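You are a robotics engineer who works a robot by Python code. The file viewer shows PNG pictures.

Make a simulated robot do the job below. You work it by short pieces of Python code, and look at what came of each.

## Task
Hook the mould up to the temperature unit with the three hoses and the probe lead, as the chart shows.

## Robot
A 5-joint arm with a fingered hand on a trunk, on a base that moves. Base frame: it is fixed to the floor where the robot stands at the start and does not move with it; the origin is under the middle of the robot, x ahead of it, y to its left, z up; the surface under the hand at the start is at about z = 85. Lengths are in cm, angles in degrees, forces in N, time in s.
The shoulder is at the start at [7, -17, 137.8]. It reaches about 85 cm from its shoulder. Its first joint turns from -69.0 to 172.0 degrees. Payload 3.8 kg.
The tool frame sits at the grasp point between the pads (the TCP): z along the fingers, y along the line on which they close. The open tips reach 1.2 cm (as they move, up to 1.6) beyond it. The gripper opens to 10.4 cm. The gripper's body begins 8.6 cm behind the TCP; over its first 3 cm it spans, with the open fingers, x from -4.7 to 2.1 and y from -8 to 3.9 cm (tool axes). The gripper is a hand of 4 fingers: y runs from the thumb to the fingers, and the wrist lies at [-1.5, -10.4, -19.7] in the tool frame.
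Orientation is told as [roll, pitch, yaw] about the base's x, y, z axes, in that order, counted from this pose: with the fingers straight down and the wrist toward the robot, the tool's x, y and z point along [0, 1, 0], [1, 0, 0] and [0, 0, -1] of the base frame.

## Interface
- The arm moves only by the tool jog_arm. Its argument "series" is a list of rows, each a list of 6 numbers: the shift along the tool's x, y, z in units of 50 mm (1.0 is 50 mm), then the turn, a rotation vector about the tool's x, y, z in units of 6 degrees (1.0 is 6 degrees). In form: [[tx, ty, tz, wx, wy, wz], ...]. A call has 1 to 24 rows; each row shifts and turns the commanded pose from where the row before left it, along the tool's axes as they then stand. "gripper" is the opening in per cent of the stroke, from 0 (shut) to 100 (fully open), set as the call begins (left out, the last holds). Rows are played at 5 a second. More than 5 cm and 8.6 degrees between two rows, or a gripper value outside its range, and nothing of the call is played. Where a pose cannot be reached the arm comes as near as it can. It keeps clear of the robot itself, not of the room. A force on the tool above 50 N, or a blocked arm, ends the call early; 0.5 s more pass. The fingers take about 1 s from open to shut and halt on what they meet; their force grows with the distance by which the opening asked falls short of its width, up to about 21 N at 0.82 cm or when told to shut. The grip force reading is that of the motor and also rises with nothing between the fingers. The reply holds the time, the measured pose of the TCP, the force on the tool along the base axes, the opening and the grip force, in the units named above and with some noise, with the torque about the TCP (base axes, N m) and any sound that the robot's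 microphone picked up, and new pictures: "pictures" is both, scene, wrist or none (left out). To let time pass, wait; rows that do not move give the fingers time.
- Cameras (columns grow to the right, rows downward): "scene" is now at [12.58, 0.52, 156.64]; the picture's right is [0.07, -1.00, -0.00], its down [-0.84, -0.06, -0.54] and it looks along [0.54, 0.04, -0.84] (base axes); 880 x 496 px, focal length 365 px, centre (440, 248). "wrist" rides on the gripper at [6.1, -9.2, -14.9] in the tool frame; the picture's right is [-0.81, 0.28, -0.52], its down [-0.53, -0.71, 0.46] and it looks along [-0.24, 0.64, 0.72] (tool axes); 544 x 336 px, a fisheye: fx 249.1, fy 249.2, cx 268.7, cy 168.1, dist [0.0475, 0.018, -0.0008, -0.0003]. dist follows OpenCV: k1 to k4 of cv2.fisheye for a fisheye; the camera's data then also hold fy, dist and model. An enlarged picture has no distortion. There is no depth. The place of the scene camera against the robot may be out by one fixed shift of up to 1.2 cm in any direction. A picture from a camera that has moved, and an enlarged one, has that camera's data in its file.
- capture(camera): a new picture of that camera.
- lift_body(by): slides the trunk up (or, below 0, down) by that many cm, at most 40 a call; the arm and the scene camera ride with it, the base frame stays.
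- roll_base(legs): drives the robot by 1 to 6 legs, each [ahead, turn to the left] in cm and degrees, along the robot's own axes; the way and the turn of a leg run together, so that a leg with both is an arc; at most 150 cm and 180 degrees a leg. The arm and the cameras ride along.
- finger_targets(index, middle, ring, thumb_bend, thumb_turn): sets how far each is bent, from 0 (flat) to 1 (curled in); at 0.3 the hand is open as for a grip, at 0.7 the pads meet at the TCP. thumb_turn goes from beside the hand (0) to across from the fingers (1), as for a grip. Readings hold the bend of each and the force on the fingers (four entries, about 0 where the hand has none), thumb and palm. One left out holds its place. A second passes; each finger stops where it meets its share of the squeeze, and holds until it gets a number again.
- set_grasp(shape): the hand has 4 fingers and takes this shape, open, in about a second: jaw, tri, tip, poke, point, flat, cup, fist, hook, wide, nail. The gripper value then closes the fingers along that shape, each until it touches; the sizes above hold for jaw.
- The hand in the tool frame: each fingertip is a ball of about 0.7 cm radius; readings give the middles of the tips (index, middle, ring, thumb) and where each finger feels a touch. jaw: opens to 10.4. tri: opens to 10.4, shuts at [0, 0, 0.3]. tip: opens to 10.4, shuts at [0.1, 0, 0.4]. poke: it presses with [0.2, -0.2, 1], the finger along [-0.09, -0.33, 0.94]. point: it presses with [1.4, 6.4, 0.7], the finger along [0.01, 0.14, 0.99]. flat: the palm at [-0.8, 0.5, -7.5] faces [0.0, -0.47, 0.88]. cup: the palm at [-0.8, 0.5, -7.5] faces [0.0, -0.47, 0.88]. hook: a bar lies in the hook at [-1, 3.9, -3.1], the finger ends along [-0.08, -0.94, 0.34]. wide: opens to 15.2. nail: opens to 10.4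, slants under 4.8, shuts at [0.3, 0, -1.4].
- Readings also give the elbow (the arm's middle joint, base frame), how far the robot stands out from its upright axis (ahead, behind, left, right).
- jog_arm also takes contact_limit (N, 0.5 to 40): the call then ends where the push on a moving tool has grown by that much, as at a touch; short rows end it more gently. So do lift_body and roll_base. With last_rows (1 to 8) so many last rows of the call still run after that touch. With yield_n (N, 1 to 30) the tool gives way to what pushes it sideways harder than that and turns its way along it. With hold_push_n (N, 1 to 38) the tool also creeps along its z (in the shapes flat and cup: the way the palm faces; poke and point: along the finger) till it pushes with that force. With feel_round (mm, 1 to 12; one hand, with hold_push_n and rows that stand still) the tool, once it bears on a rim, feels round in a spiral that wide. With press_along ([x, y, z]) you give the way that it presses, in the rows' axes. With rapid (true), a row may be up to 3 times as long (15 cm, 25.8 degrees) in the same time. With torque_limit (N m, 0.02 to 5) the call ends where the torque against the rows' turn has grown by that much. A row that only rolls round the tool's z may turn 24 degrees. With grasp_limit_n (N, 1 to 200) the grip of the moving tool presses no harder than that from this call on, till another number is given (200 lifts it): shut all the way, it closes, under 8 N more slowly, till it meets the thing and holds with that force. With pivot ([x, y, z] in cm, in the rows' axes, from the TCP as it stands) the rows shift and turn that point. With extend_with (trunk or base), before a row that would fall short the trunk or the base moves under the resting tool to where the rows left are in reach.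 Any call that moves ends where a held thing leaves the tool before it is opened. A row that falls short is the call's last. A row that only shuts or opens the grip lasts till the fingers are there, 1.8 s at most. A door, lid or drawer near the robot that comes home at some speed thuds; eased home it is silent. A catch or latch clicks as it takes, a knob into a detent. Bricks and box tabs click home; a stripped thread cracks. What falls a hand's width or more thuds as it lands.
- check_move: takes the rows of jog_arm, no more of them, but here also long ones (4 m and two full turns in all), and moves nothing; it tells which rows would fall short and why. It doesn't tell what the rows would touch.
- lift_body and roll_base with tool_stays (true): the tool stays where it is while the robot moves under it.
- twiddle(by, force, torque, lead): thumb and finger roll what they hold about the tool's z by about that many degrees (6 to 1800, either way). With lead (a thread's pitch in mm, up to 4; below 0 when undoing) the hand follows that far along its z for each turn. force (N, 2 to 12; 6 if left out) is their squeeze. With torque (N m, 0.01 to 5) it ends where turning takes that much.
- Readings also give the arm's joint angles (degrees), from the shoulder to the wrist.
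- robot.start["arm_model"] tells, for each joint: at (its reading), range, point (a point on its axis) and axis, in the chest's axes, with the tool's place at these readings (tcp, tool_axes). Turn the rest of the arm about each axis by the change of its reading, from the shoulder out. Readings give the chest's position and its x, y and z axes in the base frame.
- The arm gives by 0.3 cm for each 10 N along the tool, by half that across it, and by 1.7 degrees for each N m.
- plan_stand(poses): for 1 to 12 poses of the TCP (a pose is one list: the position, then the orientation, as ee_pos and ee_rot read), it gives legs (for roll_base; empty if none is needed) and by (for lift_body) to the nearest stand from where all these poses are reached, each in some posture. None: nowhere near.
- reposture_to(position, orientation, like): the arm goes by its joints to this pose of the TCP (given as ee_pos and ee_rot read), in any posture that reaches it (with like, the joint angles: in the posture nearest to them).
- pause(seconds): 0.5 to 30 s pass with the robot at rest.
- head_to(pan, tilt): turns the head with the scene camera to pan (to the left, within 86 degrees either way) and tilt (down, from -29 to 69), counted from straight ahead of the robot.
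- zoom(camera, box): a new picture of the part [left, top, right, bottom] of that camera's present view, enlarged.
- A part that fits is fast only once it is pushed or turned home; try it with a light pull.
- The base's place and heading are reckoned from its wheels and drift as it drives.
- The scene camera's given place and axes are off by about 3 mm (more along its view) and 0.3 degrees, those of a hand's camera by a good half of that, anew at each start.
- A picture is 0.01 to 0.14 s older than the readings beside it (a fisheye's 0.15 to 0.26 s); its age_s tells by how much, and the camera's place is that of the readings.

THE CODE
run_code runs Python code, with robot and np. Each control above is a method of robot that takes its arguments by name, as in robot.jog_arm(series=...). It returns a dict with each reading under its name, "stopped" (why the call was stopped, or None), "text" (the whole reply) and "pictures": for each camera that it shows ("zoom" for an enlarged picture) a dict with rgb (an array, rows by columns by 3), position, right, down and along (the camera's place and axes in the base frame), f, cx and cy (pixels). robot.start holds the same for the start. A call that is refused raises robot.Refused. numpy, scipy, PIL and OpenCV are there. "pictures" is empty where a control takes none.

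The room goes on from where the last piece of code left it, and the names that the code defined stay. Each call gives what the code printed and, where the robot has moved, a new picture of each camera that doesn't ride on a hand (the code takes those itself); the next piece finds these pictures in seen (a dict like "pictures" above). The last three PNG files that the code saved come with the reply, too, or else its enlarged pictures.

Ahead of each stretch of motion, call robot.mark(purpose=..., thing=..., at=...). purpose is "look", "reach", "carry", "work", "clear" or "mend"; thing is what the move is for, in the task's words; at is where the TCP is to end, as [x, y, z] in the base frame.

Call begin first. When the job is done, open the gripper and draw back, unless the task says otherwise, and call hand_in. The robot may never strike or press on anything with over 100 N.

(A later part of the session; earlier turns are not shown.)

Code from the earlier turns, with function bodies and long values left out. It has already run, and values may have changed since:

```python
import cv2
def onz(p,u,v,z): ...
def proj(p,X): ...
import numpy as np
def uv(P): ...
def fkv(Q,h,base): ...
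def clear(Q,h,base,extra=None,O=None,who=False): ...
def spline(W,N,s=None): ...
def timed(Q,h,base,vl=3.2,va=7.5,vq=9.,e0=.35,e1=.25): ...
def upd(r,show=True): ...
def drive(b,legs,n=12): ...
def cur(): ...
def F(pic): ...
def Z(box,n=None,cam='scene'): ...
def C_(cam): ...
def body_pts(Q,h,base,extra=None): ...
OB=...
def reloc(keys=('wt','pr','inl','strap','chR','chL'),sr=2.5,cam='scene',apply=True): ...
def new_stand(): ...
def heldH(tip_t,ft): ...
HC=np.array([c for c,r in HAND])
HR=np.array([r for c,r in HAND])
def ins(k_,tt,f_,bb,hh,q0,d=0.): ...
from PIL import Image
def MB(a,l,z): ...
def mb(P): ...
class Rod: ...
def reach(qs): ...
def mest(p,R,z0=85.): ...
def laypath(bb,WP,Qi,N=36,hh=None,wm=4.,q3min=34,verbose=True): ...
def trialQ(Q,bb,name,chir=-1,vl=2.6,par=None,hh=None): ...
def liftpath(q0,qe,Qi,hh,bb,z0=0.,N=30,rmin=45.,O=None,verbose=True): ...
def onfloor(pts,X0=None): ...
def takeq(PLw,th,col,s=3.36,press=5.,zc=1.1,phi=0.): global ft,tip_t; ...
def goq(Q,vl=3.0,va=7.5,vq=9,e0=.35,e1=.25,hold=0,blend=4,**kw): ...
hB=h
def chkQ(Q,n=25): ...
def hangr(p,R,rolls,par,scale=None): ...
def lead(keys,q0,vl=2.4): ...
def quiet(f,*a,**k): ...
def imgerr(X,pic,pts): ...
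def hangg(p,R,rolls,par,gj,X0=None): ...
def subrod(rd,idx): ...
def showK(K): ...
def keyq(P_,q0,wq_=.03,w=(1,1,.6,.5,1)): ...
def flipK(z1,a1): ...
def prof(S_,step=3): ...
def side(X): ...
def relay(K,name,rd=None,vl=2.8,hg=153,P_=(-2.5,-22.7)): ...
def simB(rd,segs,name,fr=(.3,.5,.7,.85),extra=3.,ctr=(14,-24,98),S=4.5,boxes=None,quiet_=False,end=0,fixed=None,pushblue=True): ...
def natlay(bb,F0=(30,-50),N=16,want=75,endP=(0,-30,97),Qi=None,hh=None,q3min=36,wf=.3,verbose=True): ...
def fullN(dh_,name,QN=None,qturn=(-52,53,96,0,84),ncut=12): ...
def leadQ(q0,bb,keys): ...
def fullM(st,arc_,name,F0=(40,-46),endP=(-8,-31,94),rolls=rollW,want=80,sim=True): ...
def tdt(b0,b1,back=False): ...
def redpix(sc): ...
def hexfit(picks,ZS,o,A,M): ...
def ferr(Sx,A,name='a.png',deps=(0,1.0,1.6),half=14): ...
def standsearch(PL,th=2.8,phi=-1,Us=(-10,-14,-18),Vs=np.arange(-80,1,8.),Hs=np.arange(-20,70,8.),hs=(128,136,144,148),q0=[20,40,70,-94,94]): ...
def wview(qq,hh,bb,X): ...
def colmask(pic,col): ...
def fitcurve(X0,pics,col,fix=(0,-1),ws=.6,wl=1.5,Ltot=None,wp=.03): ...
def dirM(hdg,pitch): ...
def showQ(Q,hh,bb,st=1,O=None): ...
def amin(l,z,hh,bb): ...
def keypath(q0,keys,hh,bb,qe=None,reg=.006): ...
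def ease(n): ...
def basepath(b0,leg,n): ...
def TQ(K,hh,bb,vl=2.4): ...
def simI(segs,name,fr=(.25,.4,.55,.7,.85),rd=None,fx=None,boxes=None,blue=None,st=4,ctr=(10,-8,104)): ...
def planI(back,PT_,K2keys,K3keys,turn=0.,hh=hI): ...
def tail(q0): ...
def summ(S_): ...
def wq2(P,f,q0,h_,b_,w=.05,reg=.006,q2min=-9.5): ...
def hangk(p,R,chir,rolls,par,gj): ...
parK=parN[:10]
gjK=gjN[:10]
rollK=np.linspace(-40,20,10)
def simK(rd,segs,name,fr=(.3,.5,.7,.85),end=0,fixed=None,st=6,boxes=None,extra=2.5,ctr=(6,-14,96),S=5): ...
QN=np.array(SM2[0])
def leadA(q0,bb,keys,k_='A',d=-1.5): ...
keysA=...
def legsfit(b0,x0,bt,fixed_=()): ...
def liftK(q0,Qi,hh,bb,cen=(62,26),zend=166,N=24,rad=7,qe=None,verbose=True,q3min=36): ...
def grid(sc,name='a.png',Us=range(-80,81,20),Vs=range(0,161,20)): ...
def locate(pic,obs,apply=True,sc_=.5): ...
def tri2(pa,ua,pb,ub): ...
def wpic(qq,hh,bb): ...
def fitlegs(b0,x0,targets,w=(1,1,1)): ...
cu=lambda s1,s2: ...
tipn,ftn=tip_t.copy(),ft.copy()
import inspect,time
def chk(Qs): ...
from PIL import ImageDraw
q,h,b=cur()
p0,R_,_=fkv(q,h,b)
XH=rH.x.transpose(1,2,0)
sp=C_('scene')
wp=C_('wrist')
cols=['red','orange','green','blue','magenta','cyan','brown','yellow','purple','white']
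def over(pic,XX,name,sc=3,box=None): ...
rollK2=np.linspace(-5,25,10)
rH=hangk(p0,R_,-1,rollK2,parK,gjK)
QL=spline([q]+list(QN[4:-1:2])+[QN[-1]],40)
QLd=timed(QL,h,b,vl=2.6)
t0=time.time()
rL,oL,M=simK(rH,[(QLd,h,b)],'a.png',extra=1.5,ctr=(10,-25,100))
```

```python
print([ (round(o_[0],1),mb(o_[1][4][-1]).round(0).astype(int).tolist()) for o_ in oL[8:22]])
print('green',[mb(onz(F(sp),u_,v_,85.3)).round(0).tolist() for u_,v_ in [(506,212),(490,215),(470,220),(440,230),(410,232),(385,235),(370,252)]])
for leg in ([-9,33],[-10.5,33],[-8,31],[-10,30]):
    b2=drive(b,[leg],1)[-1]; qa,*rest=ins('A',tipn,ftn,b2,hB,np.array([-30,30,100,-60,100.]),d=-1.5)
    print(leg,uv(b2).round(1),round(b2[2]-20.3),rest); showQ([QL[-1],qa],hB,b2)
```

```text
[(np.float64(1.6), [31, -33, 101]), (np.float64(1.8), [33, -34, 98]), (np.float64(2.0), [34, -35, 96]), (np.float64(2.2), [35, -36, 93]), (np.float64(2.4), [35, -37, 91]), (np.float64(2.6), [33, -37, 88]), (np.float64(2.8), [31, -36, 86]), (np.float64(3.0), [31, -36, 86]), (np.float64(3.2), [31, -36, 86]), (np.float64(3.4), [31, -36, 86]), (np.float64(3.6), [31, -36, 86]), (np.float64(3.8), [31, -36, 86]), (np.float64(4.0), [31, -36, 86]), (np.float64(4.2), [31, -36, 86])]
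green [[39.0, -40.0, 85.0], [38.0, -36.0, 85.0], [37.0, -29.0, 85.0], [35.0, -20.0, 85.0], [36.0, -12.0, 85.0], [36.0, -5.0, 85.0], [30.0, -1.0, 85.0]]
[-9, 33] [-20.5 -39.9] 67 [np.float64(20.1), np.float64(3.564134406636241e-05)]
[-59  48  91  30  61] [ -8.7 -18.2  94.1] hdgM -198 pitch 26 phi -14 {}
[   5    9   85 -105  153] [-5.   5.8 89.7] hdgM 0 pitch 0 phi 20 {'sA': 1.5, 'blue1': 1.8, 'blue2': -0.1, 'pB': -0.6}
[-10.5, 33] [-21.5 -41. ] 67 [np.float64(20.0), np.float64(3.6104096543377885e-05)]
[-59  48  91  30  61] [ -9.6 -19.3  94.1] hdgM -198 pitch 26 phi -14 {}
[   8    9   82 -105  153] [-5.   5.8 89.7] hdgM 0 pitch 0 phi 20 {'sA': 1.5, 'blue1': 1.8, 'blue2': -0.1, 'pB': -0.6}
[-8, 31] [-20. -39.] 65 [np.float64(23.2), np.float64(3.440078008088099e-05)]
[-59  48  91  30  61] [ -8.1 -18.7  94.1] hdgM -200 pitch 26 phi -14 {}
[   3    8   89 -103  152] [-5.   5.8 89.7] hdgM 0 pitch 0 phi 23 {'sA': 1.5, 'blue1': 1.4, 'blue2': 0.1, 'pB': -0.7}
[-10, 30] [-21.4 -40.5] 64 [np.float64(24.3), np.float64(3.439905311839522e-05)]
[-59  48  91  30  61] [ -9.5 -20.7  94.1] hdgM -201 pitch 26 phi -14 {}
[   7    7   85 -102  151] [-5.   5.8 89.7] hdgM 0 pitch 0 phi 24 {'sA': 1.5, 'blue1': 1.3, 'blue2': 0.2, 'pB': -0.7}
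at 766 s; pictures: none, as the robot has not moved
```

```python
print([ (i,HC[i].round(1).tolist(),HR[i]) for i in range(len(HC))])
print(list(OB))
for leg in ([-9,33],[-9,35],[-9,37],[-10,39],[-11,41]):
    b2=drive(b,[leg],1)[-1]; qa,*rest=ins('A',tipn,ftn,b2,hB,np.array([0,10,90,-100,150.]),d=1.0)
    pp,RR,_=fkv(qa,hB,b2)
    print(leg,uv(b2).round(1),round(b2[2]-20.3),qa.round(0),np.round(rest,1),'cam',mb(pp+RR@[6.1,-9.2,-14.9]).round(1),'\n    ',{k:v for k,v in clear(qa,hB,b2,None,who=True).items() if v[0]<4})
```

```text
[(0, [-1.5, -10.4, -19.7], np.float64(4.8)), (1, [-1.5, -7.4, -15.7], np.float64(3.5)), (2, [-1.5, -5.6, -13.3], np.float64(3.5)), (3, [-1.5, -3.8, -10.9], np.float64(3.3)), (4, [-1.5, -2.0, -8.5], np.float64(3.1)), (5, [6.3, -9.7, -15.5], np.float64(1.6)), (6, [3.0, -8.0, -15.5], np.float64(1.2)), (7, [0.8, 2.6, -6.3], np.float64(1.5)), (8, [-3.2, 2.6, -6.3], np.float64(1.5)), (9, [0.5, -4.0, -7.5], np.float64(1.9)), (10, [0.0, -4.0, -4.0], np.float64(1.3)), (11, [0.8, 4.0, -2.3], np.float64(1.0)), (12, [-1.0, 4.0, -2.3], np.float64(1.0)), (13, [-2.8, 1.2, -2.6], np.float64(1.0)), (14, [0.5, 2.4, -7.8], np.float64(1.5)), (15, [-3.0, 2.4, -7.8], np.float64(1.5))]
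['table', 'mould', 'strap', 'plateL', 'plateR', 'unit', 'gauge', 'chart', 'foot', 'strut', 'wall', 'carton', 'pUP', 'sOUT', 'sIN', 'sA', 'sB', 'sC', 'sD', 'sMP', 'pC', 'pOUT', 'blue1', 'blue2', 'legL', 'legR', 'apron', 'blue3', 'pB', 'pIN', 'apronL']
[-9, 33] [-20.5 -39.9] 67 [   9.   11.   80. -106.  152.] [17.1  0. ] cam [  3.2  10.2 106.8] 
     {'mould': (1.7, (9,)), 'plateL': (2.0, (9,)), 'sA': (3.1, (11,)), 'sB': (0.7, (11,)), 'sMP': (0.4, (7,)), 'blue1': (2.2, (15,)), 'blue2': (-0.2, (14,)), 'pB': (-0.4, (12,))}
[-9, 35] [-20.4 -40. ] 69 [  10.   12.   78. -108.  153.] [14.1  0. ] cam [  3.2  11.1 106.6] 
     {'mould': (1.7, (9,)), 'plateL': (1.8, (9,)), 'sA': (3.1, (11,)), 'sB': (0.7, (11,)), 'sMP': (0.3, (7,)), 'blue1': (2.5, (15,)), 'blue2': (-0.0, (14,)), 'pB': (-0.2, (12,))}
[-9, 37] [-20.3 -40. ] 71 [  11.   13.   76. -110.  154.] [10.9  0. ] cam [  3.2  12.  106.2] 
     {'mould': (1.7, (9,)), 'plateL': (1.7, (9,)), 'sA': (3.0, (11,)), 'sB': (0.9, (11,)), 'sMP': (0.2, (7,)), 'blue1': (2.9, (15,)), 'blue2': (0.2, (14,)), 'pB': (0.1, (12,))}
[-10, 39] [-20.7 -40.9] 73 [  13.   14.   72. -111.  155.] [7.8 0. ] cam [  3.2  12.9 105.9] 
     {'mould': (1.7, (9,)), 'plateL': (1.7, (9,)), 'sA': (3.0, (11,)), 'sB': (1.0, (11,)), 'sMP': (0.2, (7,)), 'blue1': (3.1, (12,)), 'blue2': (0.6, (14,)), 'pB': (0.3, (12,))}
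[-11, 41] [-21.1 -41.8] 75 [  16.   15.   67. -112.  155.] [4.8 0. ] cam [  3.2  13.7 105.5] 
     {'mould': (1.7, (9,)), 'plateL': (1.7, (9,)), 'sA': (3.0, (11,)), 'sB': (1.2, (11,)), 'sMP': (0.2, (7,)), 'blue1': (3.2, (12,)), 'blue2': (0.9, (14,)), 'pB': (0.6, (12,))}
at 766 s; pictures: none, as the robot has not moved
```

```python
for hh in (147.4,144,141):
  for leg in ([-4,36],[-7,36],[-10,36],[-14,36],[-18,36]):
    b2=drive(b,[leg],1)[-1]; qa,*rest=ins('A',tipn,ftn,b2,hh,np.array([0,10,90,-100,150.]),d=1.0); qb,*r2=ins('A',tipn,ftn,b2,hh,qa,d=-3.0)
    print(hh,leg,uv(b2).round(1),round(b2[2]-20.3),qa.round(0),np.round(rest,1),qb.round(0),np.round(r2,1))
```

```text
147.4 [-4, 36] [-17.3 -36.1] 70 [   2.   11.   88. -112.  155.] [12.2  0. ] [  -5.    8.   97. -108.  158.] [18.6  0. ]
147.4 [-7, 36] [-19.1 -38.5] 70 [   7.   12.   81. -110.  154.] [12.2  0. ] [   1.    9.   91. -109.  157.] [17.7  0. ]
147.4 [-10, 36] [-20.9 -40.8] 70 [  12.   12.   75. -108.  153.] [12.7  0. ] [   6.    9.   84. -108.  156.] [17.3  0. ]
147.4 [-14, 36] [-23.4 -43.9] 70 [  19.   13.   65. -104.  152.] [13.7  0. ] [  13.   10.   75. -105.  154.] [17.2  0. ]
147.4 [-18, 36] [-25.8 -47. ] 70 [ 26.  13.  53. -98. 150.] [15.3  0. ] [  20.   11.   65. -102.  153.] [17.7  0. ]
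144 [-4, 36] [-17.3 -36.1] 70 [  -2.   12.   98. -113.  156.] [16.8  1.1] [  -6.    9.  105. -113.  158.] [20.2  0.4]
144 [-7, 36] [-19.1 -38.5] 70 [   4.   13.   91. -113.  155.] [15.7  1. ] [  -1.    9.   99. -113.  157.] [19.5  0.5]
144 [-10, 36] [-20.9 -40.8] 70 [  10.   13.   83. -113.  153.] [14.2  0.7] [   5.   10.   92. -113.  156.] [18.4  0.4]
144 [-14, 36] [-23.4 -43.9] 70 [  19.   13.   72. -112.  151.] [12.6  0. ] [  13.   11.   82. -113.  154.] [16.2  0. ]
144 [-18, 36] [-25.8 -47. ] 70 [  26.   14.   61. -107.  150.] [14.2  0. ] [  20.   11.   72. -109.  153.] [16.7  0. ]
141 [-4, 36] [-17.3 -36.1] 70 [  -5.   13.  107. -113.  158.] [21.5  2. ] [  -9.    9.  113. -113.  159.] [24.9  1.2]
141 [-7, 36] [-19.1 -38.5] 70 [   0.   13.  101. -113.  156.] [20.6  2. ] [  -4.   10.  108. -113.  158.] [24.4  1.3]
141 [-10, 36] [-20.9 -40.8] 70 [   6.   14.   93. -113.  155.] [19.2  1.9] [   1.   10.  102. -113.  157.] [23.4  1.4]
141 [-14, 36] [-23.4 -43.9] 70 [  15.   14.   81. -113.  152.] [16.6  1.4] [   9.   11.   92. -113.  155.] [21.5  1.2]
141 [-18, 36] [-25.8 -47. ] 70 [  26.   15.   67. -113.  149.] [13.4  0. ] [  18.   12.   79. -113.  153.] [18.5  0.6]
at 766 s; pictures: none, as the robot has not moved
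```

```python
legA=[-11.5,35.5]; b2=drive(b,[legA],1)[-1]; Bp=basepath(b,legA,14)
KQ=leadA(QL[-1],b2,keysA,d=-2.0); QA=spline(KQ,40); showQ(KQ,hB,b2)
QAd=timed(QA,hB,b2,vl=2.2,va=7); print(len(QAd))
rA,oA,M=simK(rL,[(QL[-1],hB,Bp),(QAd,hB,b2)],'a.png',extra=1.5,ctr=(4,-14,95),S=6.5,fr=(.25,.5,.7,.85))
```

```text
[-59  48  91  30  61] [-10.2 -18.5  94.1] hdgM -196 pitch 26 phi -14 {}
[-41  25 118 -56  70] [-12.5 -10.   91.5] hdgM 110 pitch 8 phi 12 {'blue1': 0.9}
[-23  13 114 -82  84] [-14.5  -3.   91. ] hdgM 80 pitch 5 phi 24 {'blue1': -1.1, 'blue2': 1.4}
[-11   8 105 -92 109] [-13.5   3.5  90.7] hdgM 50 pitch 3 phi 30 {'blue1': 0.6, 'blue2': 1.1}
[  1   8  92 -98 135] [-9.5  7.6 90.2] hdgM 22 pitch 1 phi 28 {'blue1': 2.3, 'blue2': 1.0}
[   8    9   83 -104  150] [-6.5  7.  89.8] hdgM 5 pitch 0 phi 21 {'blue2': 0.6, 'pB': 1.0}
[  10   10   79 -107  154] [-5.5  5.8 89.7] hdgM 0 pitch 0 phi 17 {'sA': 2.0, 'blue1': 2.2, 'blue2': -0.2, 'pB': -0.2}
30
t1.2 [ -8. -27.  94.] pitch 0.5..1.3 yaw -1.5..-0.5 pull 0.1
t2.4 [-10. -19.  94.] pitch 0.3..0.8 yaw -0.8..0.3 pull 0.2
t3.6 [-11. -16.  93.] pitch 0.2..0.5 yaw -0.3..0.3 pull 0.2
t4.8 [-12. -12.  92.] pitch 0.4..0.7 yaw -1.7..-0.3 pull 0.2
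t6.0 [-14.  -3.  91.] pitch -0.1..0.6 yaw -2.5..-1.2 pull 0.3
t7.2 [-12.   5.  91.] pitch -0.4..0.1 yaw -3.1..-1.9 pull 0.3
t8.4 [-6.  7. 90.] pitch -0.4..0.5 yaw -3.2..-1.5 pull 0.2
t9.6 [-6.  6. 90.] pitch 0.4..0.6 yaw -2.0..-1.3 pull 0.1
t10.1 [-6.  6. 90.] pitch 0.4..0.6 yaw -2.1..-1.4 pull 0.1
other plug [((0, -28, 86), -64), ((1, -27, 86), -61), ((-1, -28, 86), -67), ((2, -27, 86), -59), ((5, -26, 86), -51), ((-2, -29, 86), -70), ((0, -28, 86), -65), ((4, -27, 86), -54), ((3, -27, 86), -60), ((-1, -28, 86), -69)]
knee [[-4, -7, 86], [-3, -7, 86], [-3, -7, 86], [-3, -7, 86], [-3, -7, 86], [-4, -8, 86], [-3, -7, 86], [-3, -7, 86], [-3, -7, 86], [-3, -8, 86]]
at 766 s; pictures: a.png
```

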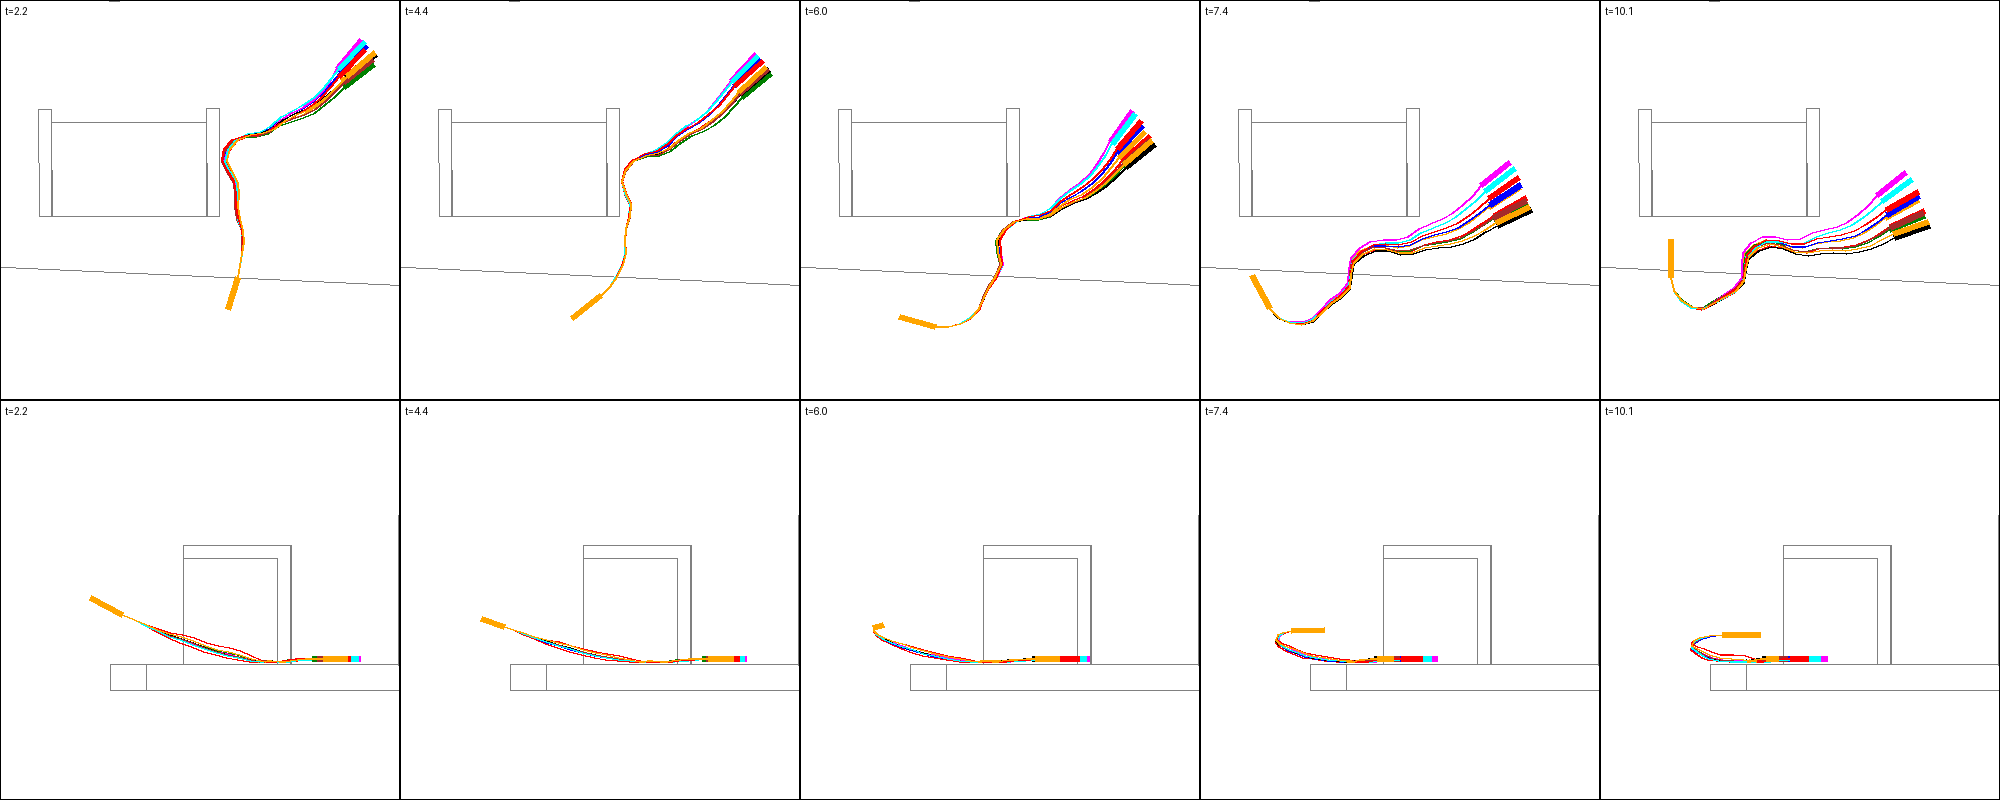

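```python
def swing(n=6):
    out=[]
    for i in range(n):
        z=Z([450,120,530,200]); g=z['rgb'].astype(float).mean(2); row=g[g.shape[0]//4]; out.append(round(450+80*float(np.argmin(cv2.GaussianBlur(row[None],(0,0),3)[0]))/g.shape[1],1))
    return out
r=upd(robot.pause(seconds=8),show=False); print(swing(8))
```

```text
[489.6, 489.6, 489.6, 489.6, 489.6, 489.6, 489.6, 489.6]
at 775 s; pictures: scene, 1482_zoom.png, 1483_zoom.png, 1484_zoom.png
```

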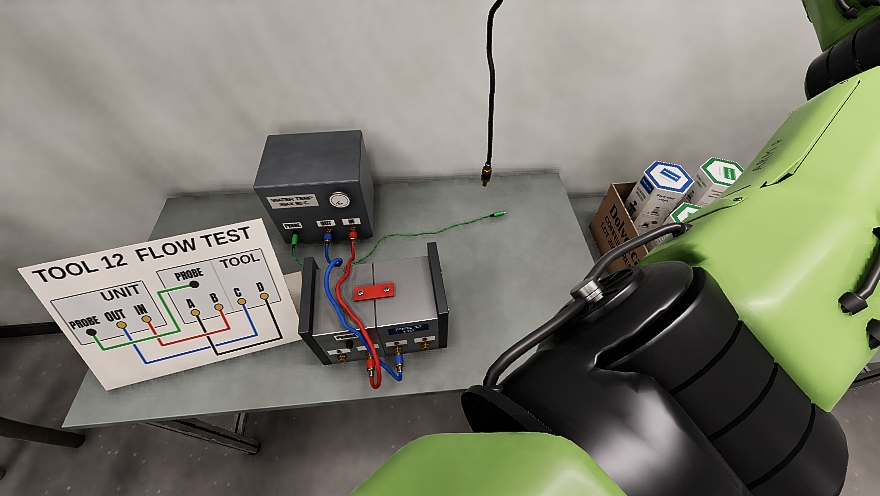

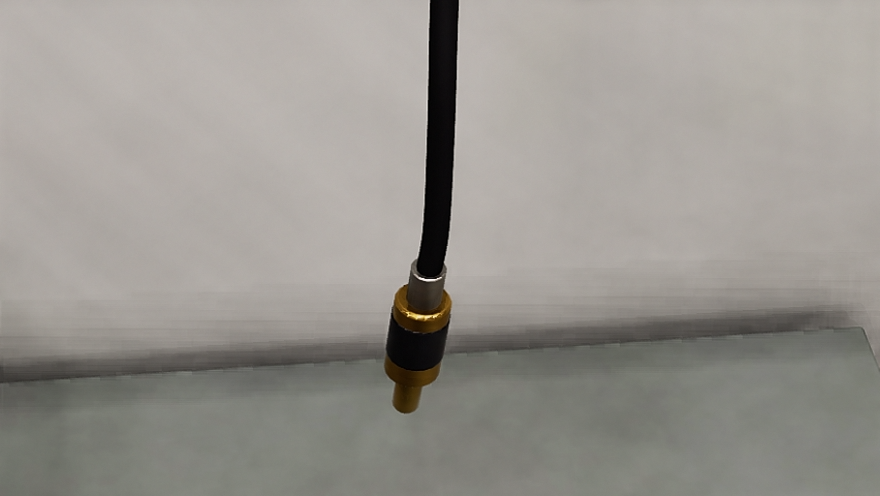

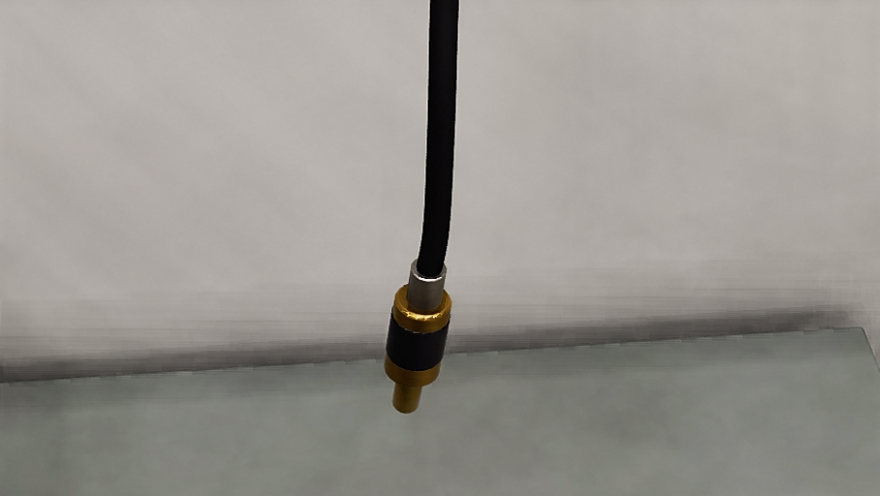

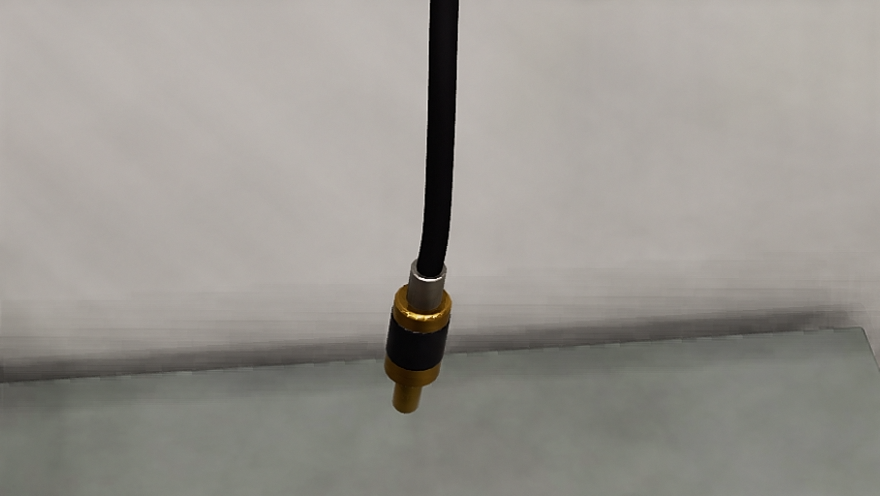

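```python
pe=fkv(QL[-1],h,b)[0]
robot.mark(purpose='carry',thing='black hose',at=[float(x) for x in pe])
r=goq(QL,vl=2.6,pictures='wrist'); Image.fromarray(r['pictures']['wrist']['rgb']).resize((1088,672),Image.LANCZOS).save('w.png'); print(np.round(r['fingertips'],2))
sp=C_('scene'); over(sp,oL[-1][1],'a.png',3,(340,180,680,496))
```

```text
t 780.2 stop None pos [57.15, -22.78, 127.35] rot [68.9, -18.6, 62.7] F [0.0, -0.5, -0.8] gap 0.91 gf 21.3 q [-20.4  79.4  65.3  76.6 130. ] base [ -2.31 -35.22  60.14] h 147.36
    ['touch: [[0.96, 0.85, 0.37], [-0.86, 0.74, 0.39], -, [0.01, -0.98, 0.3]]', "joints allow a turn about the tool's z of: [0.0, 0.0]"]
t 784.7 stop None pos [34.7, -37.65, 94.06] rot [27.8, -13.0, 61.2] F [0.8, -0.2, -1.0] gap 1.05 gf 21.4 q [-58.7  48.3  91.4  29.7  60.6] base [ -2.34 -35.24  60.14] h 147.36
    ['touch: [[0.87, 0.81, 0.3], [-1.1, 0.8, 0.27], -, [-0.09, -0.92, 0.31]]', "joints allow a turn about the tool's z of: [0.0, 0.0]"]
[[ 0.9   1.11  0.37]
 [-0.93  1.08  0.27]
 [-2.55 -0.42 -6.62]
 [-0.1  -1.55  0.31]]
at 785 s; pictures: scene, w.png, a.png
```

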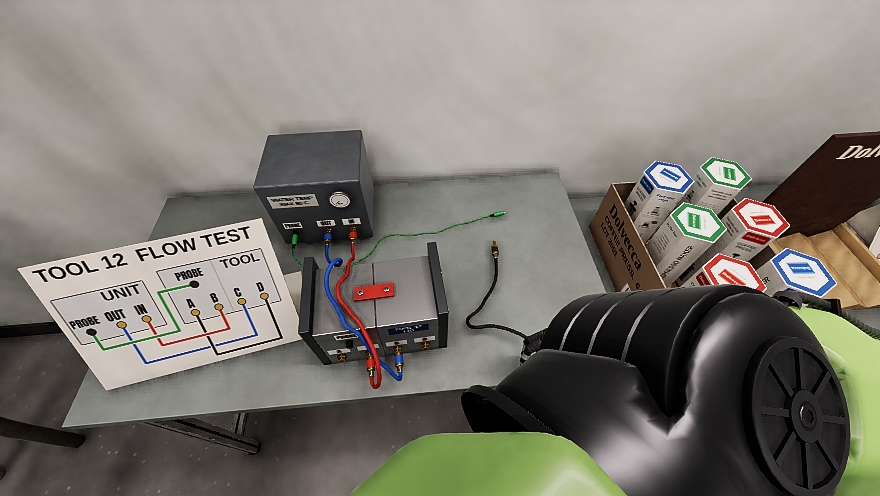

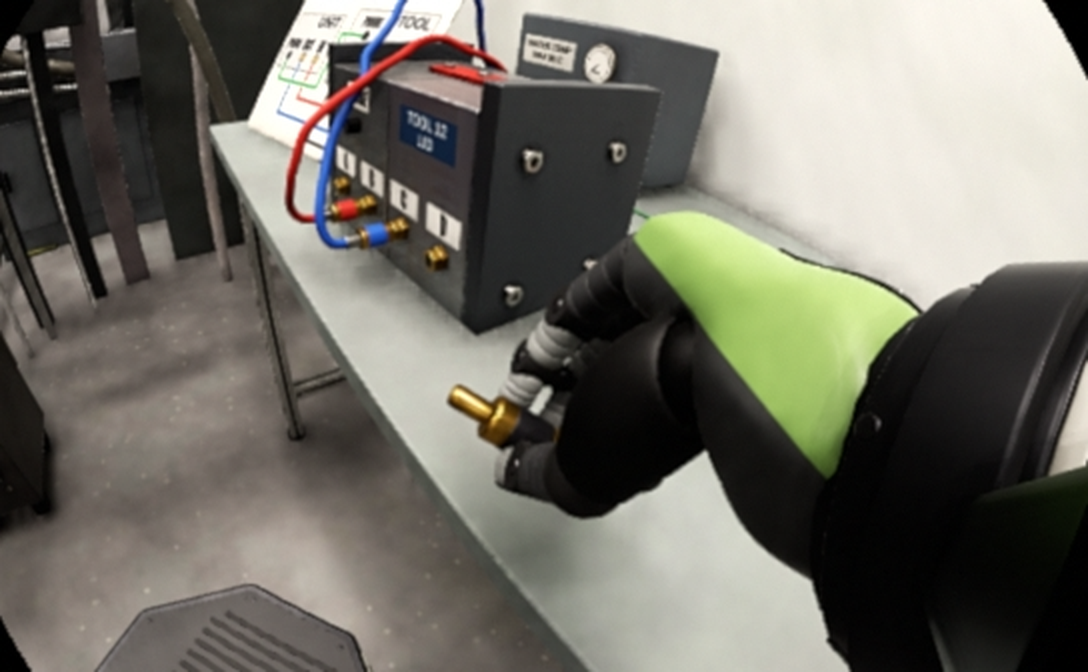

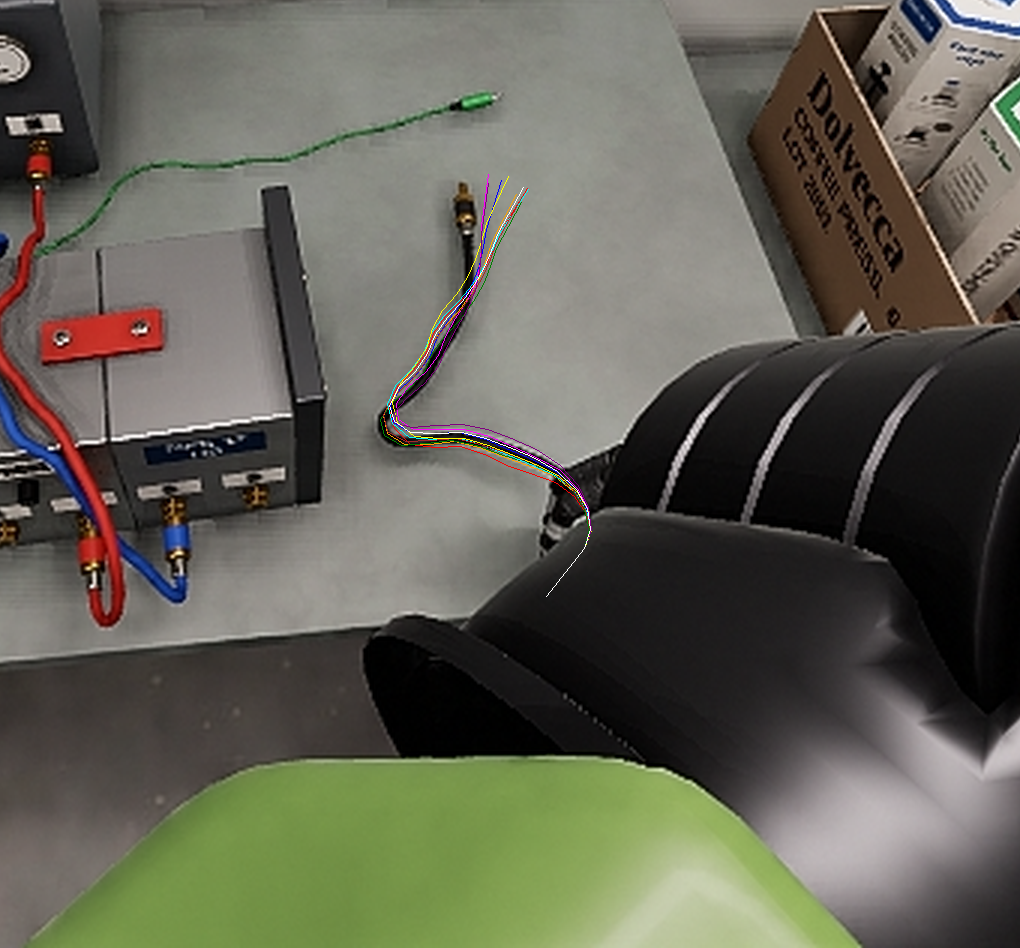

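```python
wv1=C_('wrist'); zw1=Z([110,0,290,150],'a.png','wrist'); zs4=Z([290,220,450,400],'b.png'); print(zw1['rgb'].shape,zs4['rgb'].shape)
```

```text
(544, 544, 3) (496, 880, 3)
at 785 s; pictures: a.png, b.png
```

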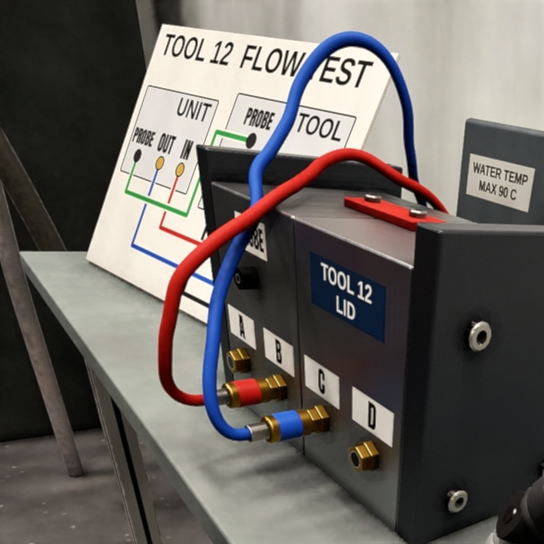

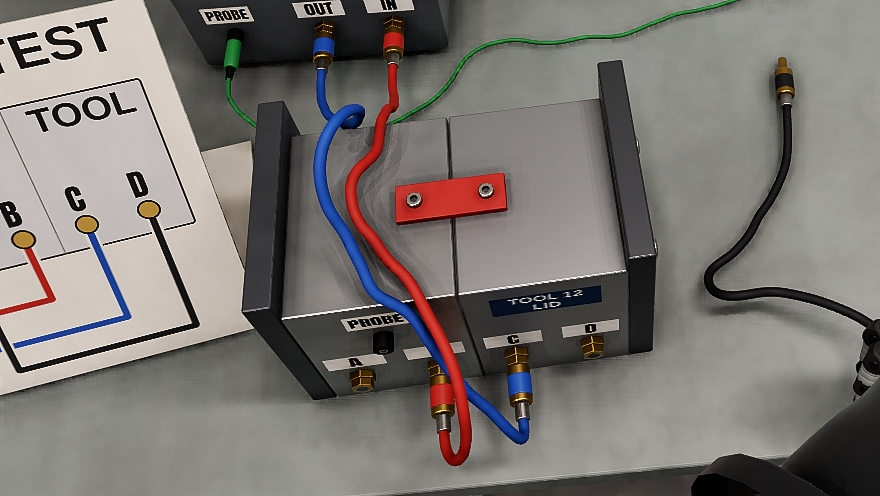

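```python
R0_=spline([MB(*x) for x in [(-4.2,0,89.5),(-6.5,-.3,90),(-7.5,-1,93),(-6.5,-1.3,97),(-4,-1,100),(-1,-.5,102.5),(2,1,104.5),(6,3,105.5),(10,2.5,104.5),(13,1.5,102.5)]],18)
B0_=spline([MB(*x) for x in [(-4.2,-6,89.5),(-6,-6,90.3),(-6.3,-5.5,93),(-5,-3.5,97),(-2.5,-1,100),(0,1.5,102.5),(1,3,106),(4,4.5,111),(8,5,113),(12,4,110),(15,3,104)]],22)
RF=fitcurve(R0_,[zw1,zs4],'red',fix=(0,),wl=.5,ws=.4); BF=fitcurve(B0_,[zw1,zs4],'blue',fix=(0,),wl=.5,ws=.4)
print([mb(x).round(1).tolist() for x in RF]); print([mb(x).round(1).tolist() for x in BF])
cols=['yellow','cyan']+cols[2:]
over(zw1,[RF,BF],'a.png',2); over(zs4,[RF,BF],'b.png',2)
```

```text
[[-4.2, 0.0, 89.5], [-6.0, -0.6, 89.7], [-6.9, -0.6, 92.1], [-6.8, -1.0, 93.7], [-6.4, -1.1, 95.1], [-6.1, -1.0, 96.7], [-4.1, -0.9, 98.5], [-3.6, -2.4, 99.6], [-1.8, -2.1, 100.7], [0.0, -1.3, 101.4], [1.7, -0.4, 102.1], [3.3, 0.7, 102.7], [4.9, 1.9, 103.1], [6.5, 3.0, 103.6], [8.2, 3.6, 104.2], [10.1, 3.4, 104.4], [11.8, 2.4, 103.7], [13.5, 1.8, 103.0]]
[[-4.2, -6.0, 89.5], [-5.7, -6.2, 90.2], [-6.2, -5.8, 92.3], [-5.6, -5.0, 94.3], [-4.9, -4.2, 95.9], [-4.3, -3.7, 97.3], [-2.9, -1.9, 98.3], [-1.1, -0.9, 99.9], [0.3, 0.1, 102.7], [1.1, 1.6, 103.0], [2.5, 2.6, 103.8], [4.0, 3.1, 105.4], [5.1, 3.7, 107.0], [6.5, 4.3, 108.8], [8.1, 4.1, 110.2], [9.5, 3.7, 110.7], [10.1, 3.1, 110.8], [11.2, 3.7, 110.7], [12.7, 3.9, 110.0], [13.3, 2.3, 107.9], [14.4, 3.1, 106.3], [15.0, 3.5, 104.5]]
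at 785 s; pictures: a.png, b.png
```

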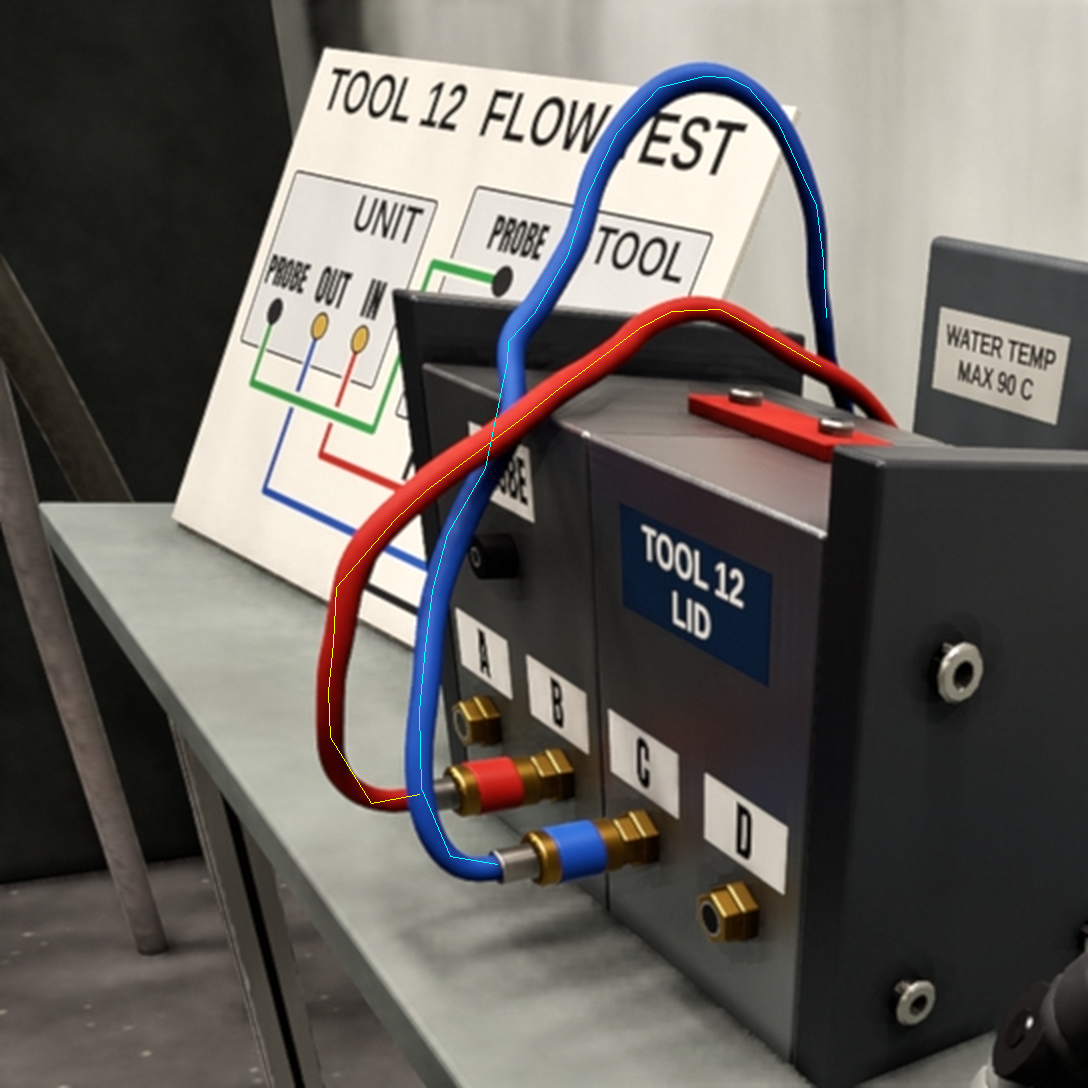

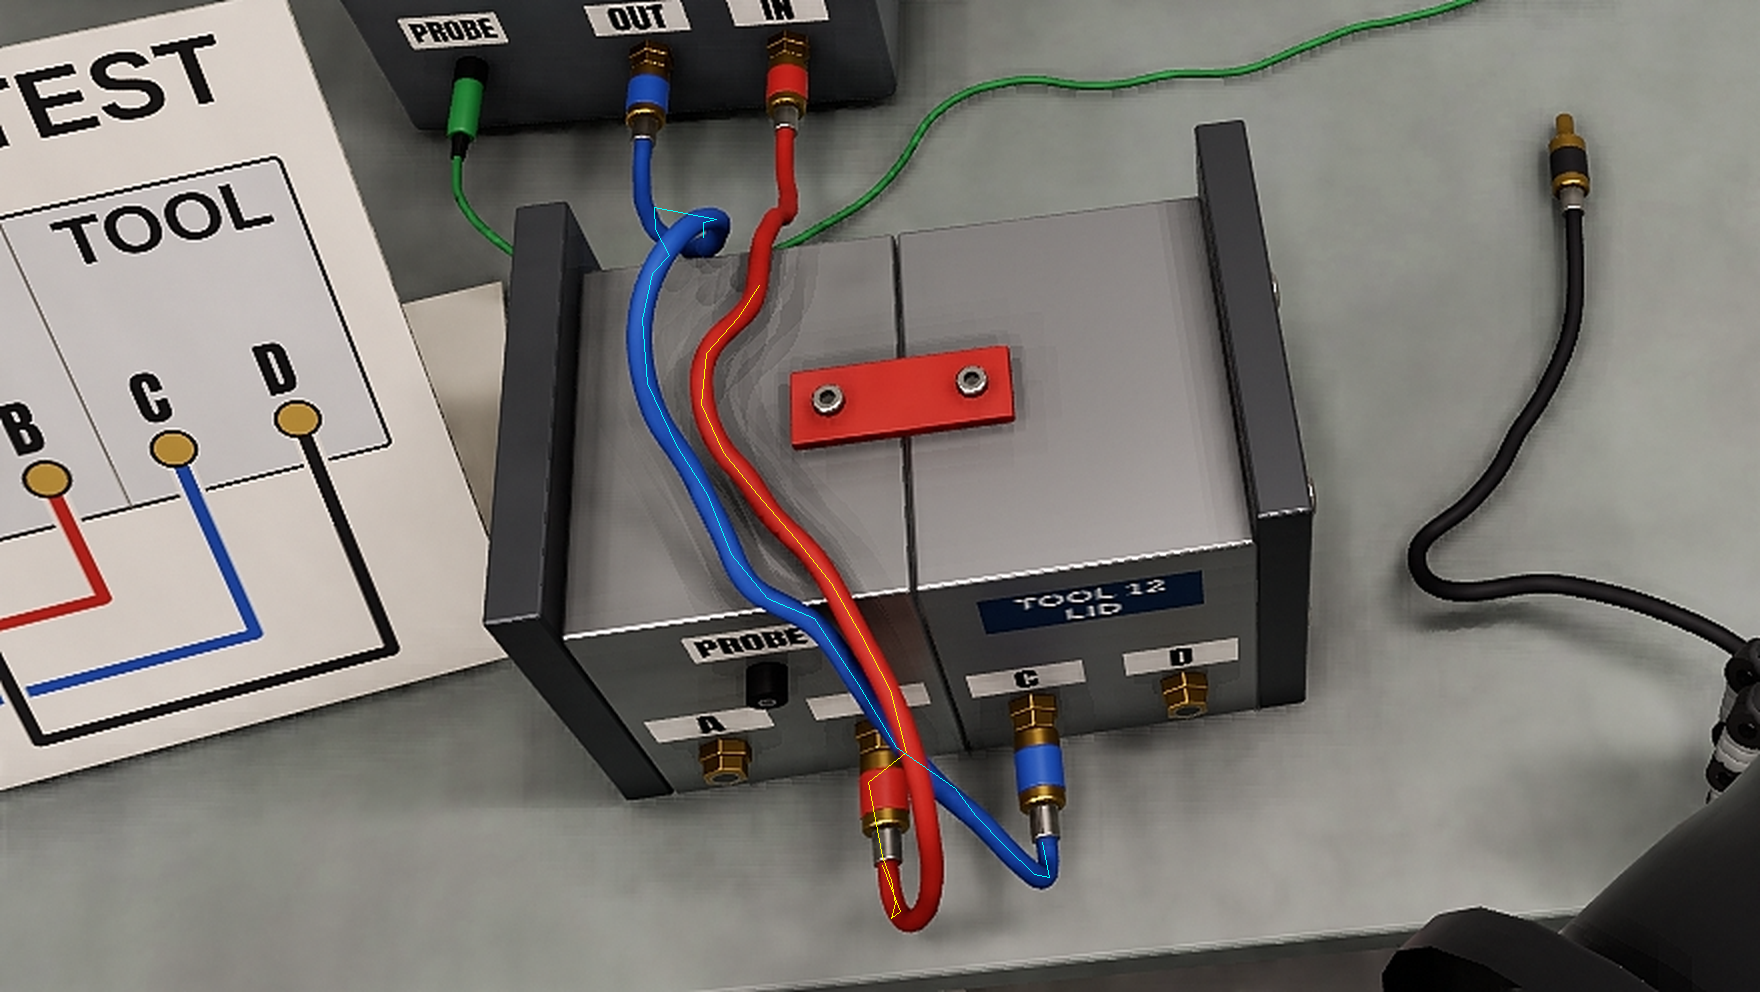

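```python
R0_=spline([MB(*x) for x in [(-4.2,0,89.5),(-6.3,-.4,89.9),(-7.3,-1.8,92.5),(-6.5,-2.7,96),(-4,-2.5,99.2),(-1,-1.8,101),(2,-.3,102.2),(6,2.7,103.5),(10,3.4,104.4),(13,1.8,103)]],18)
RF=fitcurve(R0_,[zw1,zs4],'red',fix=(0,),wl=.5,ws=.6,wp=.15); print([mb(x).round(1).tolist() for x in RF])
def dense(X,k=4): return np.vstack([X[:-1]+(X[1:]-X[:-1])*t for t in np.arange(k)/k])
PLG=np.array([MB(a_,l_,89.5) for l_ in (0,-6) for a_ in np.arange(-3,1.6,.5)])
def loopgap(Q,hh,bb,ex='held'):
    P,r,_,_=body_pts(np.atleast_2d(Q),hh,bb,heldH(tipn,ftn) if isinstance(ex,str) else ex); out=[]
    for X,rr in ((dense(RF),.45),(dense(BF),.45),(PLG,.9)):
        D=np.linalg.norm(P[:,:,None]-X,axis=-1).min(-1)-r-rr; out.append([(round(float(d.min()),1),int(d.argmin())) for d in D])
    return out
for x in loopgap(QA[::3],hB,b2): print(x)
qa=ins('A',tipn,ftn,b2,hB,QA[-1],d=1.0)[0]; print(loopgap(qa,hB,b2))
FRONT=np.vstack([RF[:10][::-1],[MB(1.5,0,89.5),MB(1.5,-6,89.5)],BF[:10]])
```

```text
[[-4.2, 0.0, 89.5], [-6.0, -0.6, 89.9], [-7.0, -1.0, 92.2], [-7.3, -2.0, 93.7], [-7.0, -2.5, 95.4], [-6.4, -2.7, 97.1], [-5.3, -2.8, 98.6], [-3.7, -2.6, 99.7], [-2.0, -2.1, 100.6], [-0.2, -1.4, 101.3], [1.4, -0.6, 102.0], [3.1, 0.5, 102.6], [4.6, 1.6, 103.0], [6.2, 2.8, 103.5], [8.0, 3.5, 104.1], [9.8, 3.4, 104.4], [11.4, 2.7, 103.9], [13.1, 1.9, 103.1]]
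[(11.6, 11), (9.6, 11), (8.0, 11), (6.9, 11), (6.0, 11), (5.2, 11), (3.9, 7), (1.9, 7), (0.8, 7), (0.8, 14), (1.4, 14), (2.3, 7), (2.6, 11), (0.4, 11)]
[(9.6, 12), (7.3, 12), (5.6, 11), (4.4, 11), (3.4, 11), (2.4, 11), (1.4, 11), (1.8, 11), (2.6, 14), (3.3, 14), (4.0, 14), (4.4, 14), (4.2, 14), (2.3, 14)]
[(11.0, 12), (8.8, 12), (7.5, 12), (6.6, 12), (6.0, 12), (5.4, 12), (4.7, 11), (4.8, 12), (5.7, 11), (5.2, 11), (4.5, 11), (3.9, 11), (3.0, 11), (0.6, 11)]
[[(0.7, 12)], [(1.9, 14)], [(0.2, 11)]]
at 785 s; pictures: none, as the robot has not moved
```

```python
q,h,b=cur(); pe=fkv(q,h,b2)[0]
robot.mark(purpose='carry',thing='black hose',at=[float(x) for x in pe])
r=upd(robot.roll_base(legs=[[-11.5,36.3]])); new_stand(); reloc(sr=4); q,h,b=cur(); print(uv(b),b[2]-20.3,h,np.round(r['fingertips'],2))
wp=C_('wrist'); Image.fromarray(wp['rgb']).resize((1088,672),Image.LANCZOS).save('w.png')
sp=C_('scene'); cols=['red','orange','green','blue','magenta','cyan','brown','yellow','purple','white']; over(sp,oA[15][1],'a.png',2)
```

```text
t 787.4 stop None pos [26.29, -26.0, 94.12] rot [27.9, -13.0, 98.4] F [0.4, -0.6, -0.3] gap 1.06 gf 21.0 q [-58.8  48.3  91.3  29.8  60.7] base [ -4.68 -46.39  97.41] h 147.5
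    ['touch: [[0.91, 0.79, 0.29], [-1.04, 0.68, 0.36], -, [-0.03, -0.92, 0.25]]']
   wt 0.87 -1.6 0.48;   pr 0.93 -1.6 0.56;   inl 0.97 -1.4 0.32;   strap 0.54 -1.0 0.16;   chR 0.96 -1.36 0.32;   chL 0.94 -1.68 0.68;
 drift [-1.54 -0.6  -6.94] res 0.07 5
[-22.14 -41.91] 70.17342449969688 147.5 [[ 0.9   1.11  0.37]
 [-1.09  1.06  0.34]
 [-2.55 -0.42 -6.62]
 [-0.02 -1.49  0.3 ]]
at 787 s; pictures: scene, w.png, a.png
```

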